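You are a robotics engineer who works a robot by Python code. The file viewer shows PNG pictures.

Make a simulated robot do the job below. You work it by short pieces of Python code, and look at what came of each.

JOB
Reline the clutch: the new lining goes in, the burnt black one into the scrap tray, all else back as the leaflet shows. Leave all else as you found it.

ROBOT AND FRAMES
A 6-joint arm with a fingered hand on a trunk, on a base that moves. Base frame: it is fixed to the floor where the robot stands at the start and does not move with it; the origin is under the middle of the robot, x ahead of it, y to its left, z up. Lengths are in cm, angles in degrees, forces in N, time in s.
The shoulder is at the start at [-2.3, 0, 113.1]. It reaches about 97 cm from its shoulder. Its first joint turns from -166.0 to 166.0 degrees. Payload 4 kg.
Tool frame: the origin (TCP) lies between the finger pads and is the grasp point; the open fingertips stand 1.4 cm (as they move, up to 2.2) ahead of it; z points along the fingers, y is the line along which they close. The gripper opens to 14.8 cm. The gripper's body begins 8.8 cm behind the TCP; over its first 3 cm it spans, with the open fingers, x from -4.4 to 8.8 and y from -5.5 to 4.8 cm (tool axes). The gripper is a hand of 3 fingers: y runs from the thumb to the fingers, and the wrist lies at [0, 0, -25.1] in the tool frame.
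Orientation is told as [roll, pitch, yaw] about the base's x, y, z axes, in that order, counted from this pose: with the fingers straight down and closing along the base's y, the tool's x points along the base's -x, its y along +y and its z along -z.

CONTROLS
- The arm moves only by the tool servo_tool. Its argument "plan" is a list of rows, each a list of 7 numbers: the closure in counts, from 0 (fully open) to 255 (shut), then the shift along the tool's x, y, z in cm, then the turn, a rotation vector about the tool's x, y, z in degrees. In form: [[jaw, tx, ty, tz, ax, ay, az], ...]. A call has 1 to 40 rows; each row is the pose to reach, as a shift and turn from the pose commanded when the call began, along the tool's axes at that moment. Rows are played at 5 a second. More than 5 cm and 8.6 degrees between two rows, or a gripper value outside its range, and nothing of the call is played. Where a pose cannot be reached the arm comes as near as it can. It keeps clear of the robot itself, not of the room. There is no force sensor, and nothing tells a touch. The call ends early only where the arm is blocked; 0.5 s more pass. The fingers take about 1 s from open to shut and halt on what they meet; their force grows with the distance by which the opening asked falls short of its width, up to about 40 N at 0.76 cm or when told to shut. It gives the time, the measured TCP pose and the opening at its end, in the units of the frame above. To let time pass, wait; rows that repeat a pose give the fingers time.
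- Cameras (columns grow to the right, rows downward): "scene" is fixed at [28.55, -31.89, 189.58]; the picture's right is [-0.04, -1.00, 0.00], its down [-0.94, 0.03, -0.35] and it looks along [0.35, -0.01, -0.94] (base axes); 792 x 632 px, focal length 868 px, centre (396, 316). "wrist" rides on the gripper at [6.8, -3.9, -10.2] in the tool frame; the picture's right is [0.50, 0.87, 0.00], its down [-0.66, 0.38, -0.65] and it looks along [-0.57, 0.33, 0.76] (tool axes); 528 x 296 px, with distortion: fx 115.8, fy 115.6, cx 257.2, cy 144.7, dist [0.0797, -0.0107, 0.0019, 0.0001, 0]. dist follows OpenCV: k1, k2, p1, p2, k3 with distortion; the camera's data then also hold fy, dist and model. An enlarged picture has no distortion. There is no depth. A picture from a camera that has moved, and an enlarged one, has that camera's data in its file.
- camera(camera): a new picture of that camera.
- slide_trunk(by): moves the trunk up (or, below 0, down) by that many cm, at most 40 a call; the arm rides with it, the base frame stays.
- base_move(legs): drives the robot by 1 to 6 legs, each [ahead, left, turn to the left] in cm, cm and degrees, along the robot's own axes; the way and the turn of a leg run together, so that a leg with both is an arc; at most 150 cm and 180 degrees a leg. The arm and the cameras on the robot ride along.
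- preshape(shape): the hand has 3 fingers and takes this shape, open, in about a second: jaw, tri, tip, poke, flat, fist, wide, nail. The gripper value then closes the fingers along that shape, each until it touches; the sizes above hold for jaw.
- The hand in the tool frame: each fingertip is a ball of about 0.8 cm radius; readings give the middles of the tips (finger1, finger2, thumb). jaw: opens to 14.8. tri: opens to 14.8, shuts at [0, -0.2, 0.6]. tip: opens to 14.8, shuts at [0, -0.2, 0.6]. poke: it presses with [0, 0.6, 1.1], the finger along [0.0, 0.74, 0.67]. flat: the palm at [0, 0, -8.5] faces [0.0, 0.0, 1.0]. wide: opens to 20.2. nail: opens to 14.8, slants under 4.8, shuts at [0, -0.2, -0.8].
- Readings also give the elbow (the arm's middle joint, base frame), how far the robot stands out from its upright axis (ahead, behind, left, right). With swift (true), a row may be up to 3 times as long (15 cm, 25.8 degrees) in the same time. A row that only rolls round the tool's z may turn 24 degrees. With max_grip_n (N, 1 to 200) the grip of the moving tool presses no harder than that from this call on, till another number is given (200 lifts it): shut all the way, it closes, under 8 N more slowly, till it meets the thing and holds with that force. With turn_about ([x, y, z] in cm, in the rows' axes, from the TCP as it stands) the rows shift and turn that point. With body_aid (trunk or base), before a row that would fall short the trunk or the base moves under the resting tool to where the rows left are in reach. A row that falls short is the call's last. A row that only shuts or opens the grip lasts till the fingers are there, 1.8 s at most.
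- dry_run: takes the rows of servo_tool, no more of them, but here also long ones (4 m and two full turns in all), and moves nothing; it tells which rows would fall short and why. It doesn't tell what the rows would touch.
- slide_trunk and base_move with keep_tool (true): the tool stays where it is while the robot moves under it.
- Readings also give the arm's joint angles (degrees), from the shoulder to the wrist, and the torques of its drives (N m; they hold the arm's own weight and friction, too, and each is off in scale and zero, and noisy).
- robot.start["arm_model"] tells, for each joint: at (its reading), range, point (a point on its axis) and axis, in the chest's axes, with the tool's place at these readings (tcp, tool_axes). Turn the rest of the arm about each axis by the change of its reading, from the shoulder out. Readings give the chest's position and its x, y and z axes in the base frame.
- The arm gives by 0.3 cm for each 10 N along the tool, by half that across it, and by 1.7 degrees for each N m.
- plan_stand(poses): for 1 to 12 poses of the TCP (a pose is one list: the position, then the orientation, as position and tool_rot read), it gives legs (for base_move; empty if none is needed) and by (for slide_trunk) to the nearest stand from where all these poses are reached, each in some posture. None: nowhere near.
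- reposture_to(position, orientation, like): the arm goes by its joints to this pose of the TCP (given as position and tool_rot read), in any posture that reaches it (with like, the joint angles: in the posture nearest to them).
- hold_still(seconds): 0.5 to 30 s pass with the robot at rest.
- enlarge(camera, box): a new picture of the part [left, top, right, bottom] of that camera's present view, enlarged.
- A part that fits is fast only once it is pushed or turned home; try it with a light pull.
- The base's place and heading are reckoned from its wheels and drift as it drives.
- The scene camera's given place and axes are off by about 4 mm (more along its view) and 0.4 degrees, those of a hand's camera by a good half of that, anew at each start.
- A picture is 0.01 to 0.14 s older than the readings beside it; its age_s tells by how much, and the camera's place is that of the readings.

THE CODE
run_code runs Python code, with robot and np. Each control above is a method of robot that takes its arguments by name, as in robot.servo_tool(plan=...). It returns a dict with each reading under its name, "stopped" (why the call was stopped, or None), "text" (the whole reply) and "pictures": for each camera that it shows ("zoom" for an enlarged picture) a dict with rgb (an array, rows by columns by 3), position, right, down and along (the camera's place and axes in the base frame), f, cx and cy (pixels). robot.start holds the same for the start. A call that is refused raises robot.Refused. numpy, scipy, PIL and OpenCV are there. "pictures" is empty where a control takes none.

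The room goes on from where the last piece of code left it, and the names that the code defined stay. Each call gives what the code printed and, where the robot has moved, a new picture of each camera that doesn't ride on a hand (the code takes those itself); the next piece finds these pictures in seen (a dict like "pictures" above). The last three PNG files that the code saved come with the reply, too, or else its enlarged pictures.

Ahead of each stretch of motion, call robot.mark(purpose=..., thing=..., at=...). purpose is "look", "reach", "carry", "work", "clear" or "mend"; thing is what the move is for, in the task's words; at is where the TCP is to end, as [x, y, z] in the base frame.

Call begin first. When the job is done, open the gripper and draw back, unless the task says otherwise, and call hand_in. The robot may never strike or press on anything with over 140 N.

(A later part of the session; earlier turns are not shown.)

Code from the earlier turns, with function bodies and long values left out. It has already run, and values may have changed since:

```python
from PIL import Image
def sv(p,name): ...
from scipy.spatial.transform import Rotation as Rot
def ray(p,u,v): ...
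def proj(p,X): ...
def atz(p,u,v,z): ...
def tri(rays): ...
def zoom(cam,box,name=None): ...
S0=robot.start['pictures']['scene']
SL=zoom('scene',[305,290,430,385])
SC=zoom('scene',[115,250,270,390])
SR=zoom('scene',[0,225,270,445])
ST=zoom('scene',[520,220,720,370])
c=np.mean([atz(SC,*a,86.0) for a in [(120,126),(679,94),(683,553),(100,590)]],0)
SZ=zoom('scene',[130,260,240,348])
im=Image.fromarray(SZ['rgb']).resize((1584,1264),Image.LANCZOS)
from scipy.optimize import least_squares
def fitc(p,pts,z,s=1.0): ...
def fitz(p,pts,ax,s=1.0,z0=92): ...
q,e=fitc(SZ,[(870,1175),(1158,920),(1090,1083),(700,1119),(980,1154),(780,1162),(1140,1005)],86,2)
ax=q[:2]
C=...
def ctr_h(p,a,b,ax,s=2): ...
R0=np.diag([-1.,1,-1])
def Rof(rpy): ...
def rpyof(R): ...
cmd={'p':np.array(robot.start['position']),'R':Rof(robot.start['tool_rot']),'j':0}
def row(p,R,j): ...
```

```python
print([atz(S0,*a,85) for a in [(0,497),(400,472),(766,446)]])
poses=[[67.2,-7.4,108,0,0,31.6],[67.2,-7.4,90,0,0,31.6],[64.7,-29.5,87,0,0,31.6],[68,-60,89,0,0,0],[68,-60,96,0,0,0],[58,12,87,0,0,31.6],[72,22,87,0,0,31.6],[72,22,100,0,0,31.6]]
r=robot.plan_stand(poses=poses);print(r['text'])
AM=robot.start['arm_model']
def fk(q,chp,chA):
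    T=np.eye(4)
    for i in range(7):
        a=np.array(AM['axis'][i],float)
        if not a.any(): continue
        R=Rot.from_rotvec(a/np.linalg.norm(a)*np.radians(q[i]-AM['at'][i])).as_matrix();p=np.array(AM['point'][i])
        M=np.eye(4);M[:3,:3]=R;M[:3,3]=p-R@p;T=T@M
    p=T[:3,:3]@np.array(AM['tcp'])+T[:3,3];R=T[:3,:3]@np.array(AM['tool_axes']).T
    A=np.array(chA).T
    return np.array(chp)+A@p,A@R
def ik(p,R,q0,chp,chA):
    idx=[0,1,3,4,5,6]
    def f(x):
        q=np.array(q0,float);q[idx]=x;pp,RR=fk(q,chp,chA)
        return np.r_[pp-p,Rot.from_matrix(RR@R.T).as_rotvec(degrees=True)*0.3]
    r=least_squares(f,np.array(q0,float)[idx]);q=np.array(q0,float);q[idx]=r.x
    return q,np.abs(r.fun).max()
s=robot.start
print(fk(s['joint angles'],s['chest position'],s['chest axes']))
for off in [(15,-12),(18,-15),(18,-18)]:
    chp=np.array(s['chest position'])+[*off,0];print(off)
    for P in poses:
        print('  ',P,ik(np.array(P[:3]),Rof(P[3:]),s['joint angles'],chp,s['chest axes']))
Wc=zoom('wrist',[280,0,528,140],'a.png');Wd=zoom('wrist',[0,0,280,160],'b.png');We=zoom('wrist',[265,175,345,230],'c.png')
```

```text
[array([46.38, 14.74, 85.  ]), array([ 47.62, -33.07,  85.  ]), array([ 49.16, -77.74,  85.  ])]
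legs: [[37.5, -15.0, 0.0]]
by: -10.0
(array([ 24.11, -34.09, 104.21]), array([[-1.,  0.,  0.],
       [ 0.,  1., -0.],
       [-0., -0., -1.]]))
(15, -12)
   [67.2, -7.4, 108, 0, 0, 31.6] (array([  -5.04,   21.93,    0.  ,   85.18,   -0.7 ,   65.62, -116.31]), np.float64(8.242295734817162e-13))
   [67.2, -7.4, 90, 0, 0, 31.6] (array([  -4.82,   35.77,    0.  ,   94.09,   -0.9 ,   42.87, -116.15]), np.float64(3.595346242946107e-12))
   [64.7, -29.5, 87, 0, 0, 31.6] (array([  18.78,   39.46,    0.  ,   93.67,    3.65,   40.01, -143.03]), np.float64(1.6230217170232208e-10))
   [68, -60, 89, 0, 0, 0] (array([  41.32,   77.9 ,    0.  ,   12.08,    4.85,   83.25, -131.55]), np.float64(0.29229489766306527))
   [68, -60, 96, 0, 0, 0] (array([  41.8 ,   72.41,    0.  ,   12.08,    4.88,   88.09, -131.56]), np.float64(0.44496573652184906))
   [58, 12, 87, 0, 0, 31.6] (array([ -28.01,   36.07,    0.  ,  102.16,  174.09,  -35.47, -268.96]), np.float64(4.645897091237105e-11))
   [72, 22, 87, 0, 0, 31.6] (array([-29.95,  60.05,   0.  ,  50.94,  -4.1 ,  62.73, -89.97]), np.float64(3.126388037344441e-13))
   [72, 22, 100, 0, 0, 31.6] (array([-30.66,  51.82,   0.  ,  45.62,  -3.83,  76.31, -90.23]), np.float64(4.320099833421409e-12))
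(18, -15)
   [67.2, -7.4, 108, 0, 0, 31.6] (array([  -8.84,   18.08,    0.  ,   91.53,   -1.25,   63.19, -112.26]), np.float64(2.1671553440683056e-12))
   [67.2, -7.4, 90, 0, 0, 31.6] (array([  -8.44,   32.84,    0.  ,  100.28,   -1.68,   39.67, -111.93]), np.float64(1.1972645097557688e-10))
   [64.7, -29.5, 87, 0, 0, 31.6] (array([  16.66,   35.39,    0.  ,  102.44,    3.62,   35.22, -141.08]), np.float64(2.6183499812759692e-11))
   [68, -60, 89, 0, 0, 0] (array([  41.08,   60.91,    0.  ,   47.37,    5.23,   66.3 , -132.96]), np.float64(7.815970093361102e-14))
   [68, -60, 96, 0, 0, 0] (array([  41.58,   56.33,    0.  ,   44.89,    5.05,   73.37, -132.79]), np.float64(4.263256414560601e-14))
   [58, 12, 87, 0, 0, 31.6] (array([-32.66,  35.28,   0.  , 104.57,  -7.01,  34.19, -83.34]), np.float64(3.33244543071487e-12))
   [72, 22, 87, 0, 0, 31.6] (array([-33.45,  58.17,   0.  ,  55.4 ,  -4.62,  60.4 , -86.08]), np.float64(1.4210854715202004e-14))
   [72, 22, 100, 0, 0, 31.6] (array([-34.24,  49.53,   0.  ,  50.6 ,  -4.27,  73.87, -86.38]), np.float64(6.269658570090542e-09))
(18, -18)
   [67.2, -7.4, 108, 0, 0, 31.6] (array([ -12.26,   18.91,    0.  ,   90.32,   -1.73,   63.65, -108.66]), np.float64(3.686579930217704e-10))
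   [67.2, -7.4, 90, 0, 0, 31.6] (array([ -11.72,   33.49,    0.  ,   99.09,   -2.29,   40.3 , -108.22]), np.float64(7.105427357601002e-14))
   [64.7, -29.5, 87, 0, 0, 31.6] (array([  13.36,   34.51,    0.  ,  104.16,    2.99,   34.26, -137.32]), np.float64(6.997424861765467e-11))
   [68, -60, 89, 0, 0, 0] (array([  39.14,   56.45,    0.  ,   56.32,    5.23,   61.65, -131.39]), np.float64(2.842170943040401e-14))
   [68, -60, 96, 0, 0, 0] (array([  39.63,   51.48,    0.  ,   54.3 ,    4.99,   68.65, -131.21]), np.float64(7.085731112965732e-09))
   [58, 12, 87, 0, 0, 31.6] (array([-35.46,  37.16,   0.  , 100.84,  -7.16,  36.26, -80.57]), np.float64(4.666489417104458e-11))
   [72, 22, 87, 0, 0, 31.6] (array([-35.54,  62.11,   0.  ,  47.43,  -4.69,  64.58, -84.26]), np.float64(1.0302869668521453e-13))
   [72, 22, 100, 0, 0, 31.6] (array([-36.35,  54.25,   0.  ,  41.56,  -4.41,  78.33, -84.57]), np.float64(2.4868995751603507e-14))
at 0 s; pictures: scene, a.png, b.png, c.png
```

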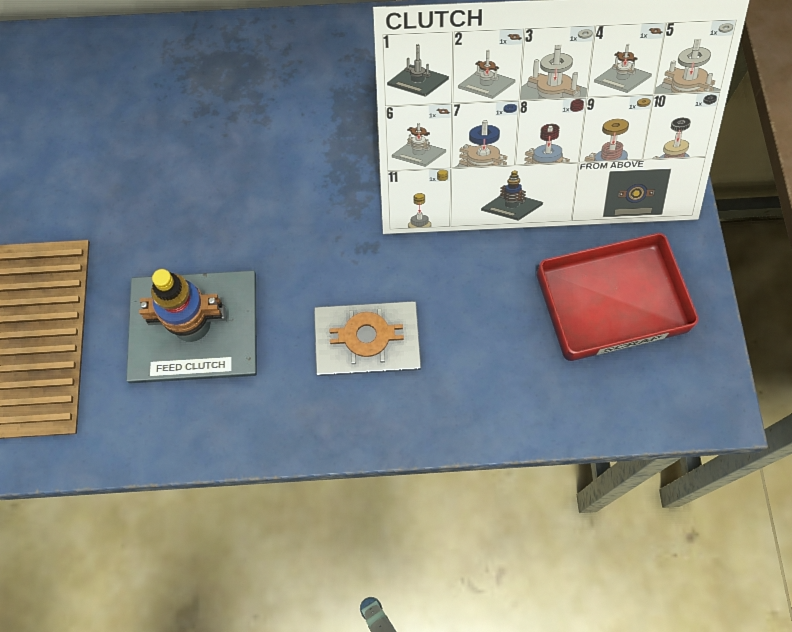

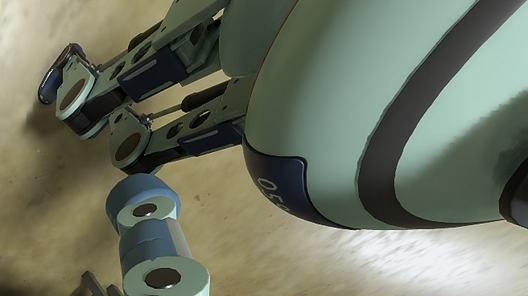

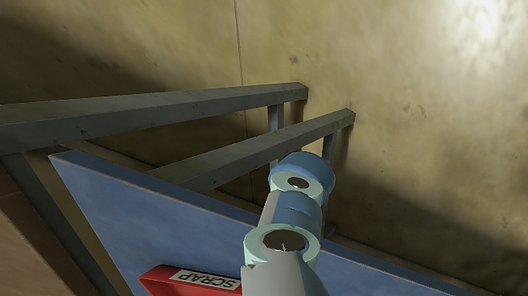

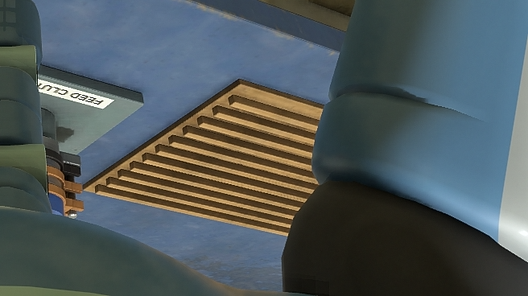

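```python
LOG=[]
last={}
def rd(r,show=True):
    global last
    last=r; LOG.append({k:v for k,v in r.items() if k not in('pictures','text')})
    if show:
        print('t',r['t'],'pos',r['position'],'rot',r['tool_rot'],'open',r['opening'],'stop',r['stopped'],'| err',np.array(r['position'])-cmd['p'])
        print('   tips',r['fingertips'],'q',r['joint angles'],'tq',r['joint torques'])
    return r
def sync(r):
    cmd['p']=np.array(r['position'],float);cmd['R']=Rof(r['tool_rot'])
def J(op): return float(np.clip(255*(1-op/14.8),0,255))
def play(poses,show=True,**kw):
    """poses: list of (p,R,j) in base frame"""
    for i in range(0,len(poses),40):
        ch=poses[i:i+40]
        r=robot.servo_tool(plan=[row(*c) for c in ch],**kw)
        cmd['p']=np.array(ch[-1][0],float);cmd['R']=ch[-1][1];cmd['j']=ch[-1][2]
        rd(r,show)
        if r['stopped'] or 'short' in r['text']:
            print('!!',r['text']);return r
    return r
def path(wps,smooth=1.6):
    """wps: (p, yaw or rpy, jaw, step cm/row); None keeps; returns rows with rounded corners and eased ends"""
    cur=np.r_[cmd['p'],rpyof(cmd['R']),cmd['j']]
    cur[5]=cmd.get('yaw',cur[5])
    K=[cur];T=[0.]
    for p,a,j,v in wps:
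        n=K[-1].copy()
        if p is not None: n[:3]=p
        if a is not None: n[3:6]=[0,0,a] if np.isscalar(a) else a
        if j is not None: n[6]=j
        d=n-K[-1]
        T.append(T[-1]+max(np.linalg.norm(d[:3])/v,np.linalg.norm(d[3:6])/7.8,abs(d[6])/50,1e-3));K.append(n)
    K=np.array(K);T=np.array(T);N=int(np.ceil(T[-1]+smooth-1e-6));sc=(T[-1]+smooth)/N
    out=[]
    for i in range(1,N+1):
        ts=i*sc-np.linspace(0,smooth,21)
        x=np.array([np.interp(ts,T,K[:,k]).mean() for k in range(7)])
        out.append((x[:3],Rof(x[3:6]),x[6]))
    return out,K[-1][5]
def go(wps,smooth=1.6,show=True,**kw):
    P,y=path(wps,smooth);r=play(P,show,**kw);cmd['yaw']=y;return r
robot.mark(purpose='reach',thing='yellow cap',at=[67.2,-7.4,100])
r=robot.base_move(legs=[[20,-15,0]]);sync(r);print(r['text'])
```

```text
t: 1.8
position: [44.43, -49.27, 104.07]
tool_rot: [0.1, 0.1, 0.2]
opening: 14.8
shape: jaw
fingertips: [[7.1, 4.05, 0.59], [-7.08, 4.13, 0.58], [-0.05, -8.17, 0.67]]
joint angles: [54.8, 11.5, 0.0, 113.2, 7.6, 51.4, -149.3]
joint torques: [1.79, -14.05, 0.14, -6.17, 0.04, 0.16, -0.05]
elbow: [28.52, -23.91, 148.14]
trunk travel left (down, up): [-28.0, 3.7]
robot x, y, heading: [20.44, -15.13, 0.3]
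stands out: [32.5, 27.3, 36.6, 43.3]
chest position: [14.99, -15.21, 113.45]
chest axes: [[0.9917, 0.0031, -0.1287], [-0.003, 1.0, 0.0013], [0.1287, -0.0009, 0.9917]]
at 2 s; pictures: scene
```

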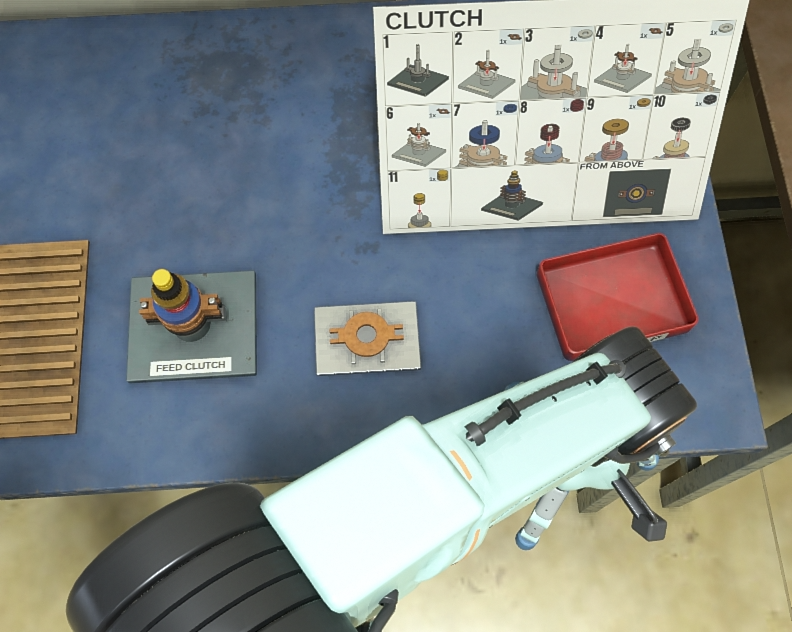

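```python
cmd['yaw']=0.2
r=go([((60,-20,107),31.6,J(11),4.5)])
def wz(X,half,name=None,cam='wrist'):
    p=robot.camera(camera=cam)['pictures'][cam]
    u,v=proj(p,X)[0];a=(296/528 if cam=='wrist' else 632/792)
    W,H=(528,296) if cam=='wrist' else (792,632)
    u=np.clip(u,half,W-half);v=np.clip(v,half*a,H-half*a)
    z=zoom(cam,[u-half,v-half*a,u+half,v+half*a])
    if name: big(z,name)
    return z
def big(z,name,s=None):
    s=s or (3 if z['rgb'].shape[1]==528 else 2)
    Image.fromarray(z['rgb']).resize((z['rgb'].shape[1]*s,z['rgb'].shape[0]*s),Image.BICUBIC).save(name)
A0=robot.camera(camera='wrist')['pictures']['wrist'];big(A0,'a.png',2)
A1=wz((67.2,-7.4,95),60,'b.png')
print(r['text'])
```

```text
t 4.1 pos [59.92, -19.87, 107.21] rot [-0.3, 0.0, 31.5] open 10.3 stop None | err [-0.08  0.13  0.21]
   tips [[4.97, 2.8, 0.74], [-5.04, 2.95, 0.71], [0.02, -6.03, 0.72]] q [7.0, 5.1, 0.0, 112.3, 0.7, 55.3, -128.6] tq [1.03, -11.66, 0.44, -6.08, 0.0, 0.13, -0.03]
t: 4.1
position: [59.92, -19.87, 107.21]
tool_rot: [-0.3, 0.0, 31.5]
opening: 10.3
shape: jaw
fingertips: [[4.97, 2.8, 0.74], [-5.04, 2.95, 0.71], [0.02, -6.03, 0.72]]
joint angles: [7.0, 5.1, 0.0, 112.3, 0.7, 55.3, -128.6]
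joint torques: [1.03, -11.66, 0.44, -6.08, 0.0, 0.13, -0.03]
elbow: [29.33, -16.02, 148.59]
joints allow a turn about the tool's z of: [300.0, -40.0]
trunk travel left (down, up): [-28.0, 3.7]
robot x, y, heading: [20.47, -15.18, 0.3]
stands out: [44.9, 27.4, 36.8, 26.0]
chest position: [14.87, -15.08, 113.45]
chest axes: [[0.9919, 0.003, -0.127], [-0.003, 1.0, 0.0], [0.127, 0.0003, 0.9919]]
at 4 s; pictures: scene, a.png, b.png
```

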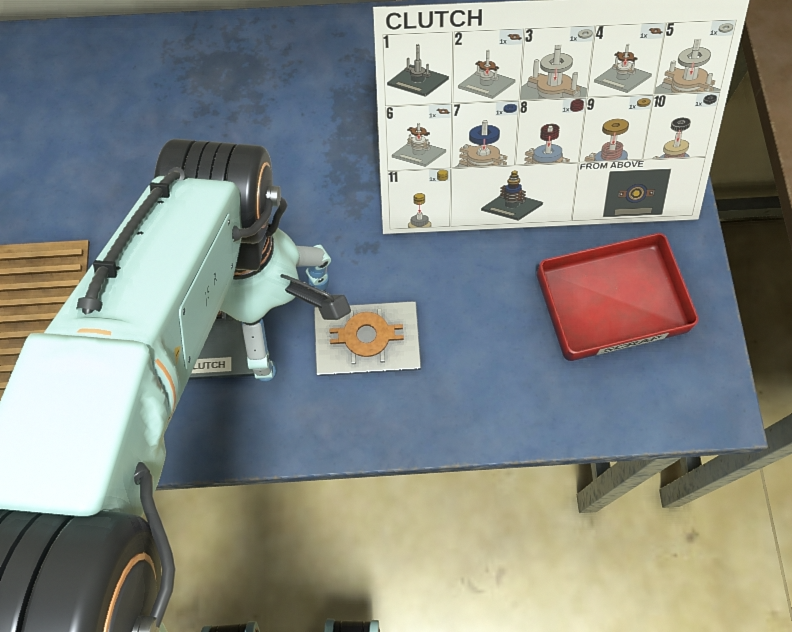

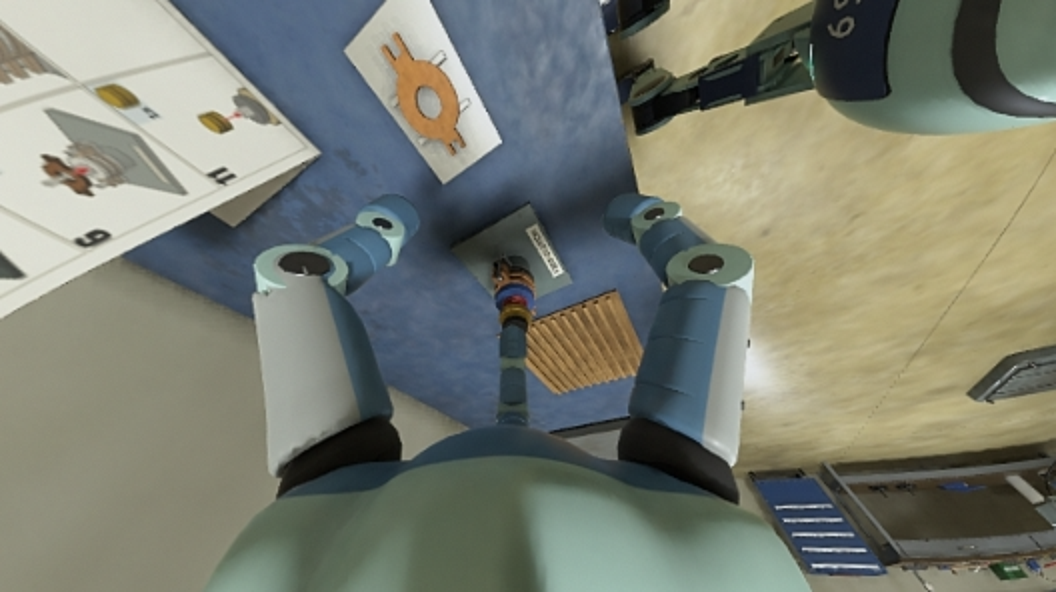

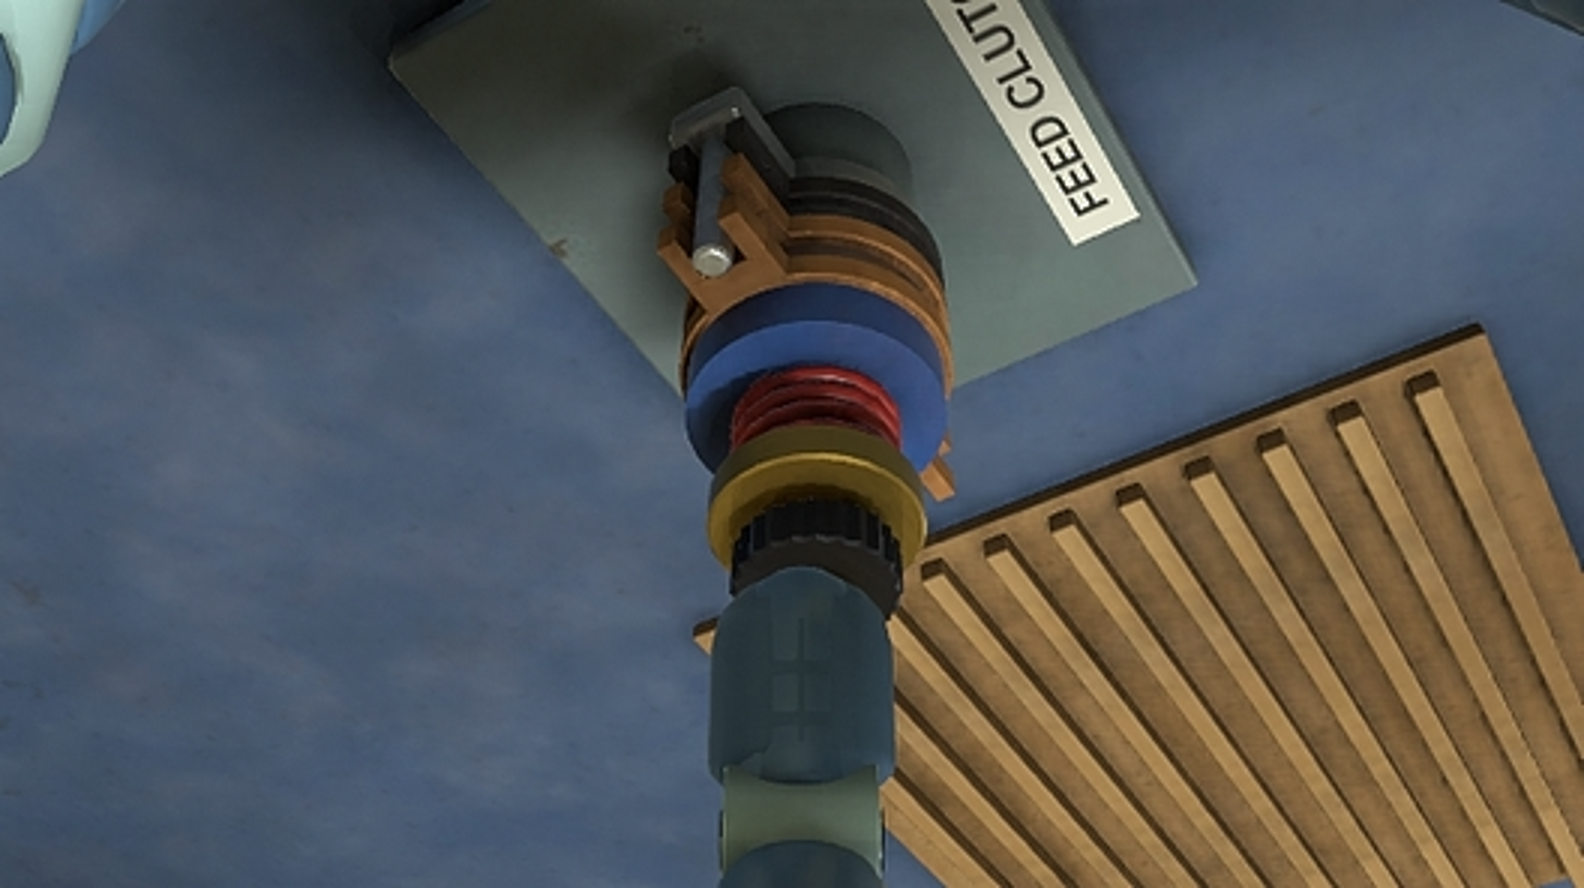

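```python
A2=wz((67.2,-7.4,92),32,'a.png')
A3=wz((64.7,-29.5,87),60,'b.png')
A4=wz((67,18,86),60,'c.png')
print(proj(A2,[(67.27,-11.35,93.65),(67.17,-7.37,94.5)])*3)
print(proj(A3,[(64.67,-29.5,87.26)])*3)
```

```text
[[601.69 303.39]
 [792.34 595.55]]
[[775.15 422.74]]
at 4 s; pictures: a.png, b.png, c.png
```

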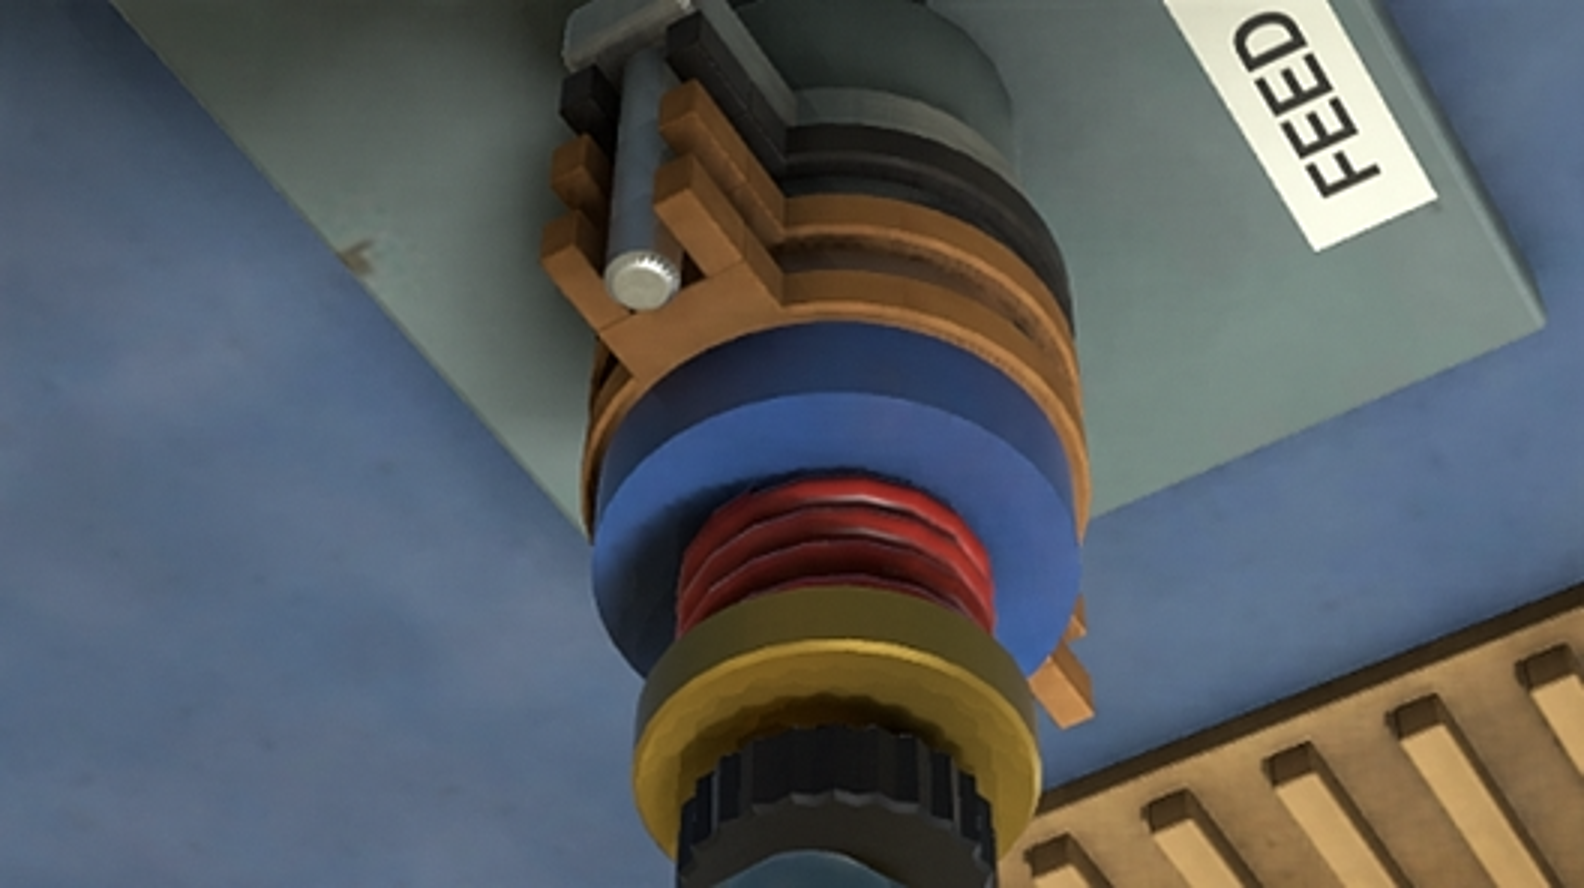

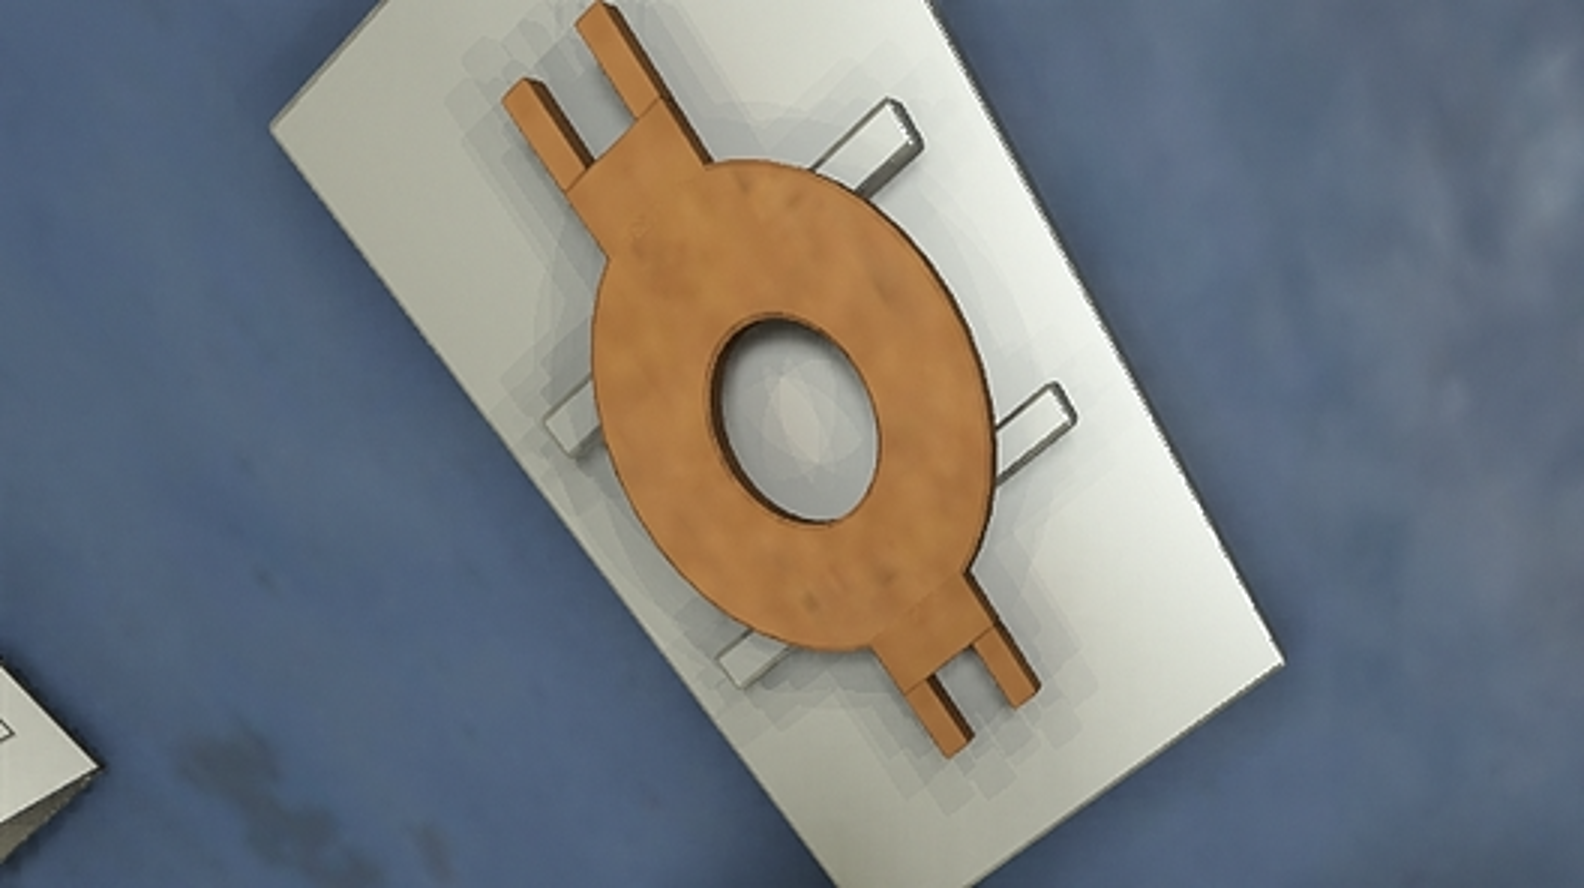

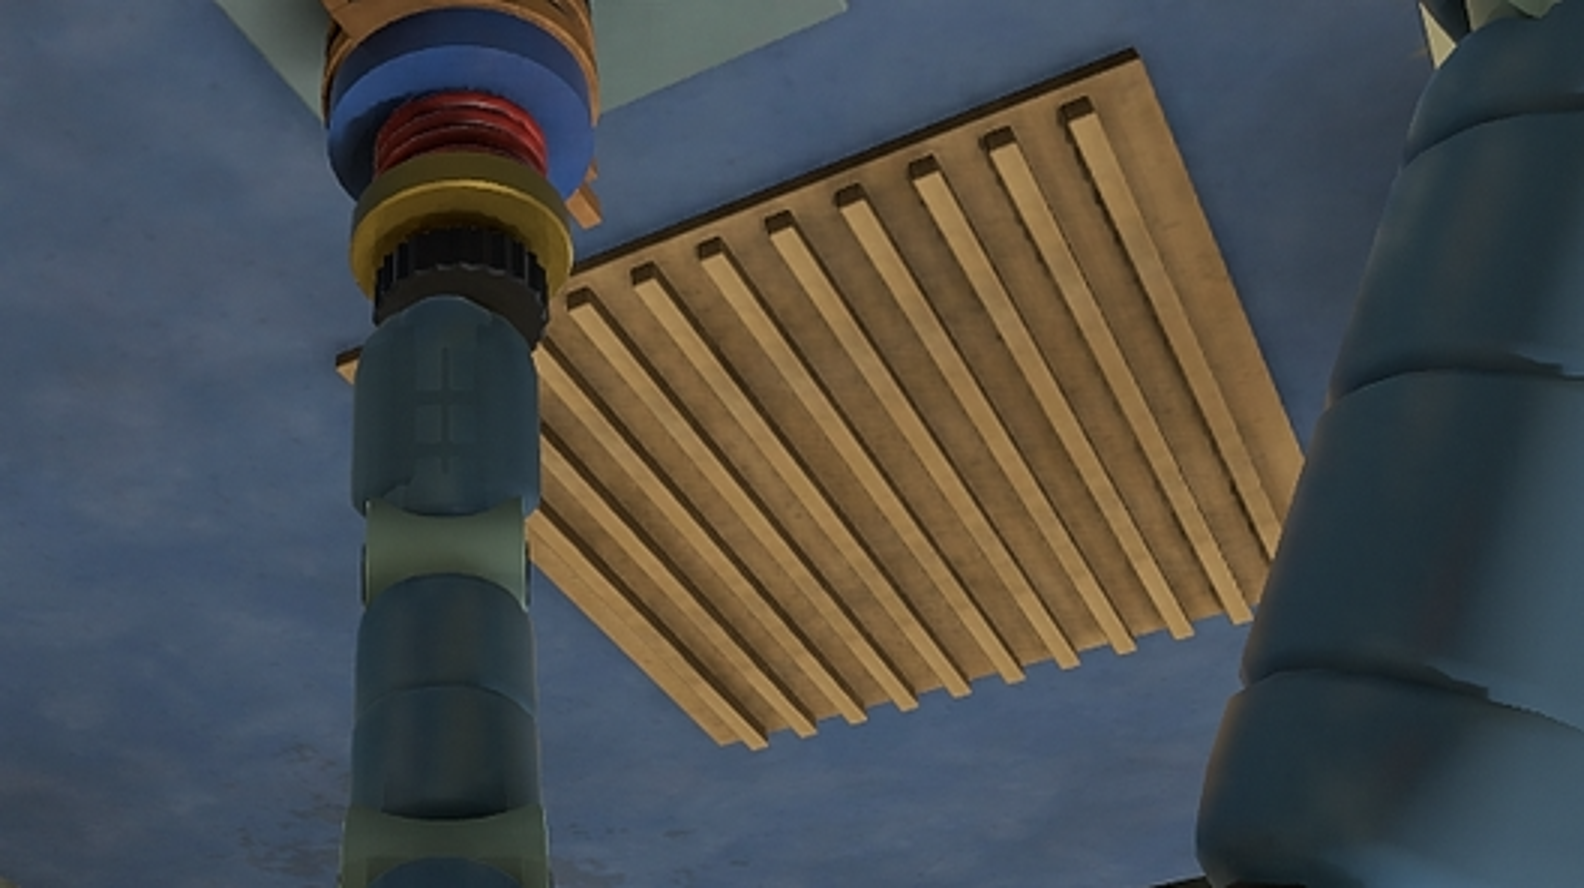

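```python
print(atz(A2,643/3,283/3,93.65))
bt=[(593,570),(620,497),(700,428),(840,391),(960,412),(1050,485),(1080,570),(1040,670),(640,672)]
for z in (94.0,94.5,95): print(z,fitc(A2,bt,z,3))
print(tri([ray(A2,643/3,283/3),ray(SZ,1170/2,578/2)]))
q,_=fitc(A2,bt,94.5,3)
r=go([((q[0],q[1],105),31.6,J(6),3.5)])
B0=robot.camera(camera='wrist')['pictures']['wrist'];big(B0,'a.png',2)
B1=wz((q[0],q[1],96),50,'b.png')
```

```text
[ 66.75 -11.38  93.65]
94.0 (array([66.82, -6.93,  2.74]), np.float64(0.054277109814413915))
94.5 (array([66.59, -7.36,  2.68]), np.float64(0.05310784852990036))
95 (array([66.36, -7.78,  2.62]), np.float64(0.05193858723331024))
(array([ 67.01, -11.34,  93.64]), [0.24052884683569875, 0.2405288468357132])
t 5.8 pos [66.44, -7.13, 105.14] rot [-0.1, 0.1, 31.7] open 5.83 stop None | err [-0.15  0.23  0.14]
   tips [[3.08, 1.69, 0.44], [-2.98, 1.67, 0.5], [0.05, -3.58, 0.46]] q [-9.7, 16.0, 0.0, 100.1, -1.7, 56.8, -110.9] tq [-0.43, -15.99, 0.25, -6.17, 0.15, 0.03, -0.08]
at 6 s; pictures: scene, a.png, b.png
```

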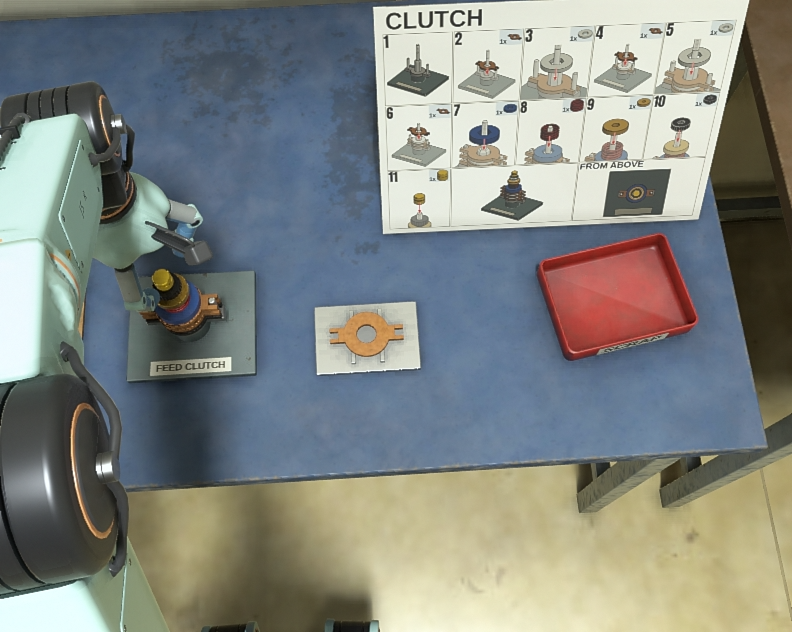

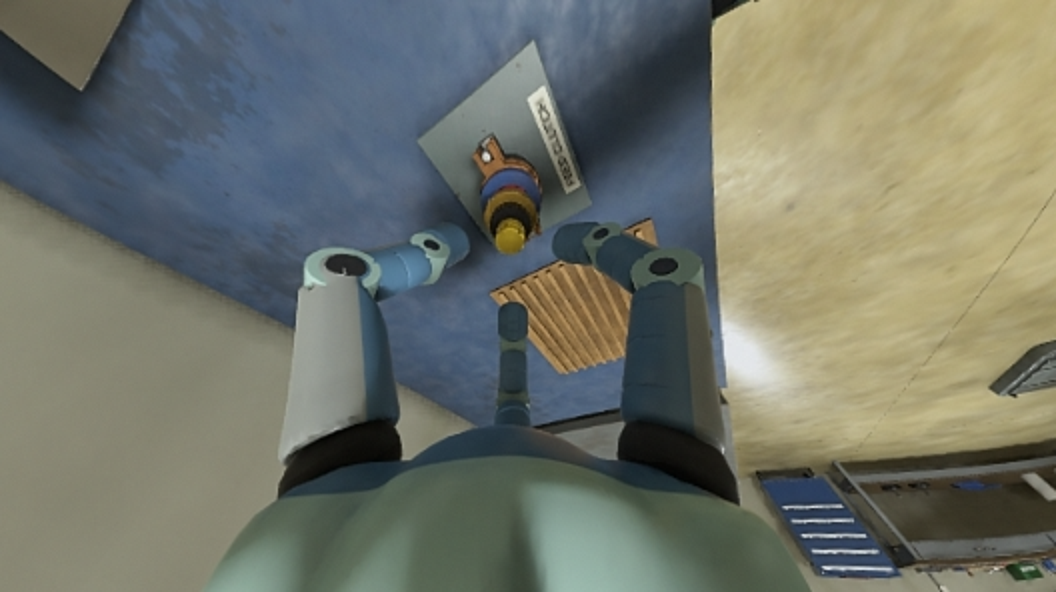

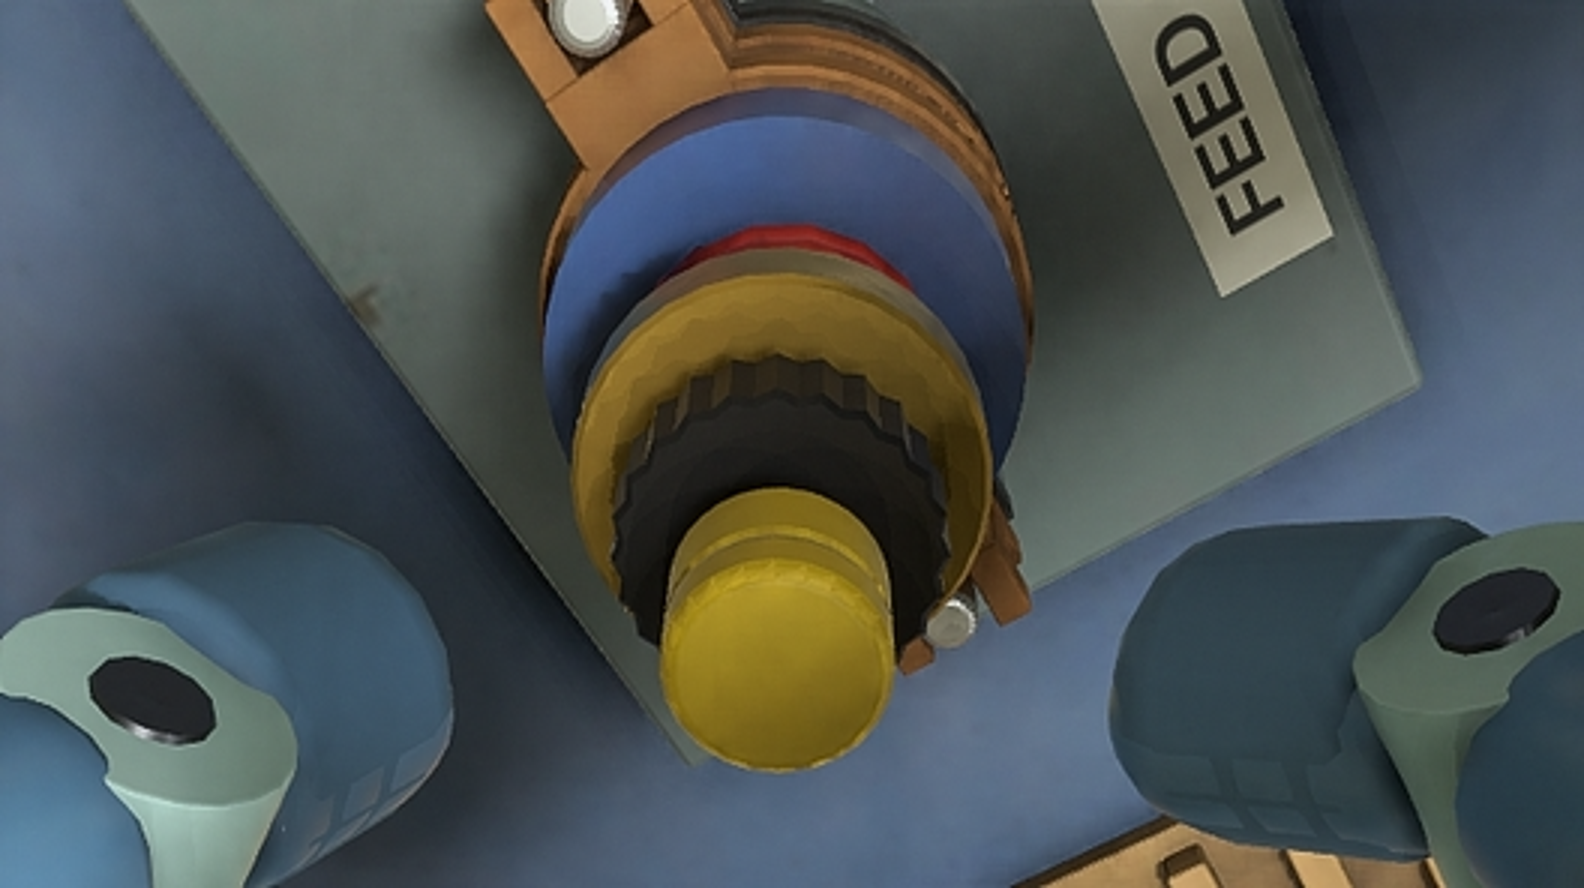

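```python
print('pin R',tri([ray(A2,643/3,283/3),ray(B1,588/3,20/3)]))
print('base NL',tri([ray(A2,1541/3,324/3),ray(B1,1418/3,385/3)]))
print('label',tri([ray(A2,1318/3,251/3),ray(B1,1223/3,297/3)]))
print('ear far',tri([ray(A2,1094/3,716/3),ray(B1,1030/3,613/3)]))
print('ear root',tri([ray(A2,779/3,308/3),ray(B1,729/3,69/3)]))
btB=[(545,350),(570,240),(660,146),(785,116),(900,146),(990,232),(1028,350),(1012,440),(565,440)]
wtB=[(572,470),(600,380),(680,298),(780,274),(880,298),(960,372),(991,470),(965,575),(600,570)]
wtA=[(634,770),(670,705),(750,655),(840,641),(930,657),(1005,710),(1040,780),(1025,835),(660,845)]
def fit2(sets,z0=95):
    def f(q):
        return np.concatenate([np.linalg.norm(np.array([atz(p,u/s,v/s,q[2])[:2] for u,v in pts])-q[:2],axis=1)-q[3] for p,pts,s in sets])
    r=least_squares(f,[66.6,-7.4,z0,2]);return r.x,np.abs(r.fun).max()
print('blue',fit2([(A2,bt,3),(B1,btB,3)]))
print('wash',fit2([(A2,wtA,3),(B1,wtB,3)]))
ct=[(661,670),(690,600),(780,562),(865,598),(895,670),(865,738),(778,772),(692,738)]
for z in (100.8,101.1,101.4): print(z,fitc(B1,ct,z,3))
print(atz(B1,588/3,20/3,93.6),atz(B1,951/3,622/3,93.6))
SB=zoom('scene',[100,195,240,335]);big(SB,'a.png')
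B2=wz((66.5,-7.2,104.5),70,'b.png')
def tipsW(r): return np.array(r['position'])+np.array(r['fingertips'])@Rof(r['tool_rot']).T
print(tipsW(last),proj(B2,tipsW(last))*3,proj(SB,tipsW(last))*2,proj(B1,tipsW(last))*3)
```

```text
pin R (array([ 66.78, -11.36,  93.61]), [0.018604222786310486, 0.018604222786297236])
base NL (array([59.52,  0.16, 86.04]), [0.022595309980336403, 0.022595309980340726])
label (array([61.75, -2.65, 86.21]), [0.029215045149433818, 0.029215045149438998])
ear far (array([65.52, -2.91, 93.37]), [0.03358812847849787, 0.03358812847849841])
ear root (array([ 65.77, -10.24,  93.39]), [0.007855360875747272, 0.00785536087572391])
blue (array([66.56, -7.49, 94.64,  2.66]), np.float64(0.07109509295467697))
wash (array([66.56, -7.5 , 97.65,  2.05]), np.float64(0.0492622672776899))
100.8 (array([66.71, -7.28,  1.01]), np.float64(0.012682816805783315))
101.1 (array([66.63, -7.42,  0.99]), np.float64(0.012417855452190985))
101.4 (array([66.54, -7.57,  0.97]), np.float64(0.012152894102315126))
[ 66.8  -11.37  93.6 ] [66.46 -3.42 93.6 ]
[[ 62.93  -7.31 104.7 ]
 [ 68.1   -4.14 104.63]
 [ 68.28 -10.2  104.69]] [[1132.66  296.56]
 [ 796.74  687.75]
 [ 459.88  295.58]] [[613.98 958.49]
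 [375.28 565.09]
 [886.62 532.32]] [[1282.62  718.81]
 [ 809.61 1269.66]
 [ 335.26  717.43]]
at 6 s; pictures: a.png, b.png
```

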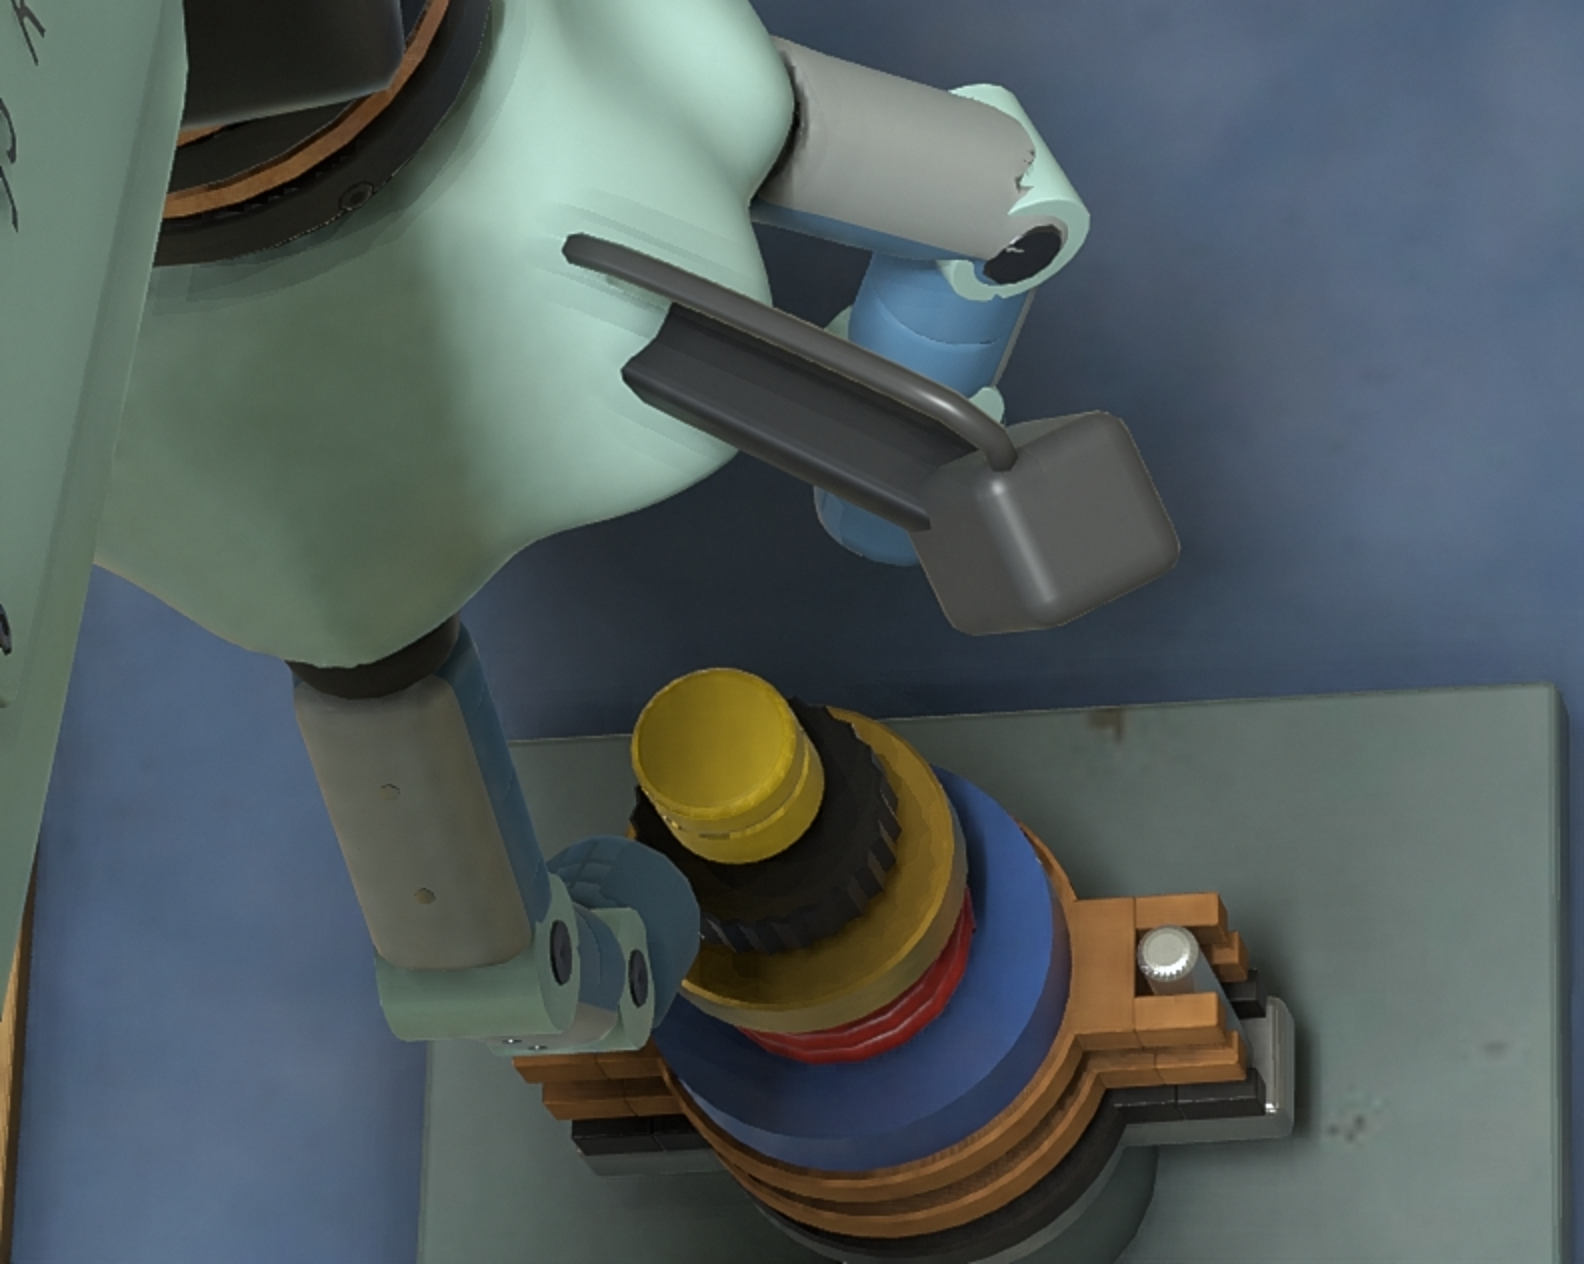

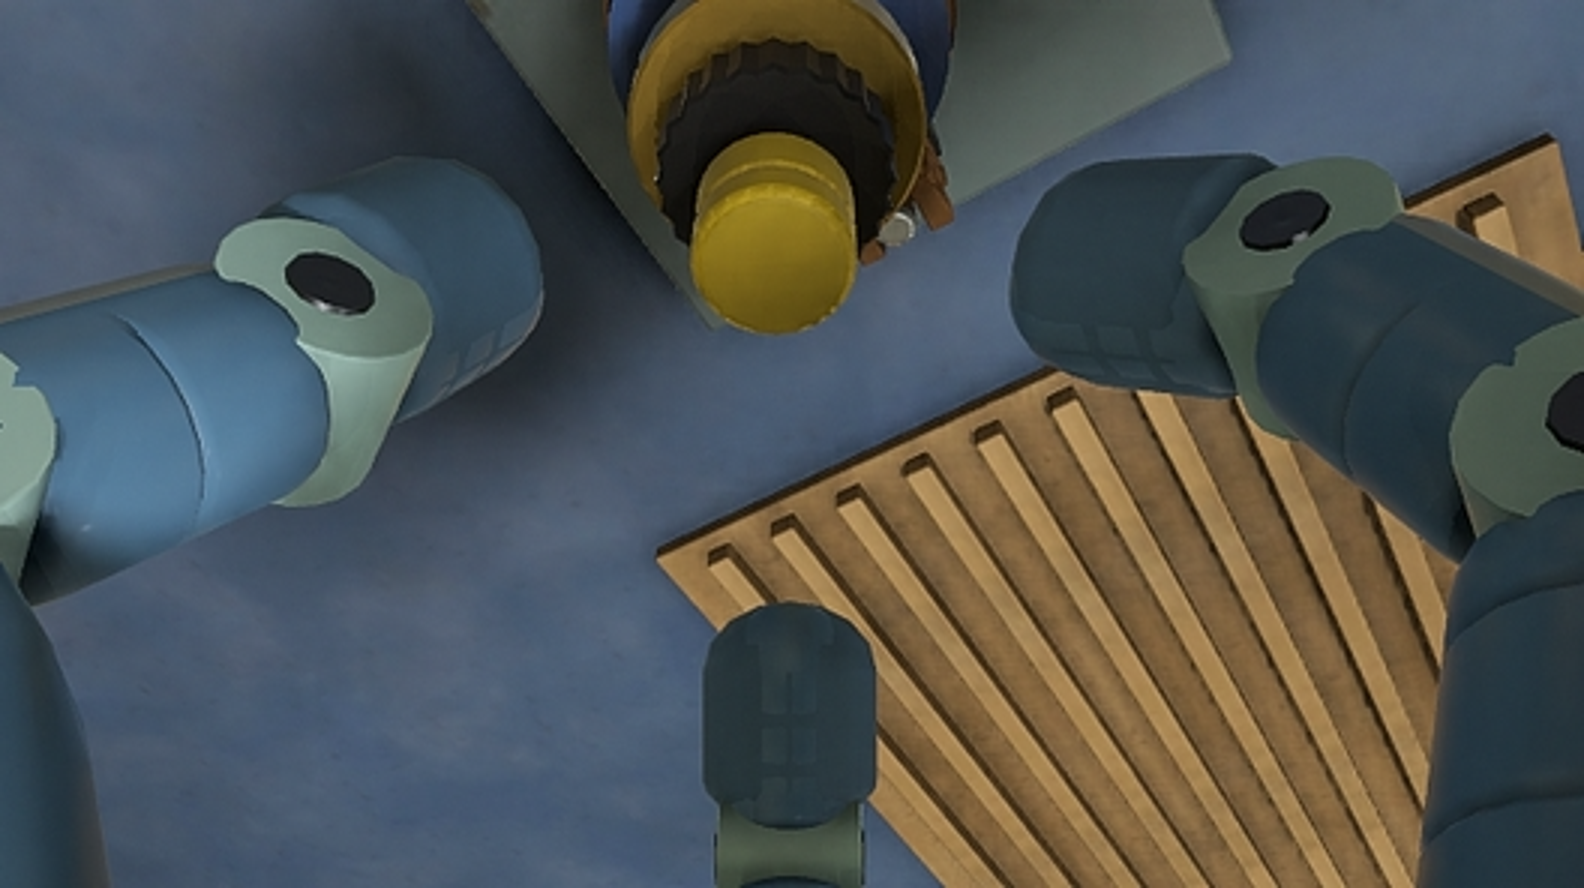

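```python
def zrim(p,u,v,ax,R,s=3):
    r=least_squares(lambda q:np.linalg.norm(atz(p,u/s,v/s,q[0])[:2]-ax)-R,[p.get('zg',102)]);return r.x[0]
AX=np.array([66.6,-7.45])
print('cap bot',zrim(B1,783,487,AX,1.0),'cap top',zrim(B1,780,560,AX,1.0),'nut top',zrim(B1,780,397,AX,1.55),'nut knurl bot',zrim(B1,780,356,AX,1.6))
off=np.array(last['position'])-cmd['p']
cmd['p']=cmd['p']+off*np.array([0.8,0.8,1.0])
AX=np.array([66.52,-7.36])
r=go([((*AX,101.0),None,J(3.6),1.8)],smooth=1.2)
C0=wz((*AX,100.5),50,'a.png')
r=go([(None,None,255,1)],smooth=0.01,max_grip_n=15) if False else play([(cmd['p'],cmd['R'],255)],max_grip_n=15)
print(tipsW(r),tipsW(r).mean(0))
C1=wz((*AX,100.5),50,'b.png')
```

```text
cap bot 99.73451346320887 cap top 101.14163963795289 nut top 99.12141933793188 nut knurl bot 98.28222267432508
t 7.1 pos [66.59, -7.41, 100.97] rot [-0.1, 0.1, 31.7] open 3.65 stop None | err [ 0.07 -0.05 -0.03]
   tips [[1.93, 1.17, 0.57], [-2.11, 1.23, 0.49], [-0.05, -2.51, 0.5]] q [-9.3, 19.3, 0.0, 102.7, -1.6, 50.8, -111.2] tq [0.24, -16.52, 0.21, -6.16, 0.02, 0.01, -0.08]
t 8.4 pos [66.55, -7.4, 100.92] rot [-0.1, 0.1, 31.5] open 1.49 stop None | err [ 0.03 -0.04 -0.08]
   tips [[1.27, 0.84, 0.63], [-1.21, 0.65, 0.63], [-0.05, -1.44, 0.58]] q [-9.3, 19.3, 0.0, 102.8, -1.6, 50.8, -111.1] tq [0.22, -17.19, 0.35, -7.29, -0.02, -0.21, 0.01]
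[[ 65.03  -7.35 100.29]
 [ 67.24  -6.22 100.29]
 [ 67.34  -8.6  100.34]] [ 66.54  -7.39 100.31]
at 8 s; pictures: scene, a.png, b.png
```

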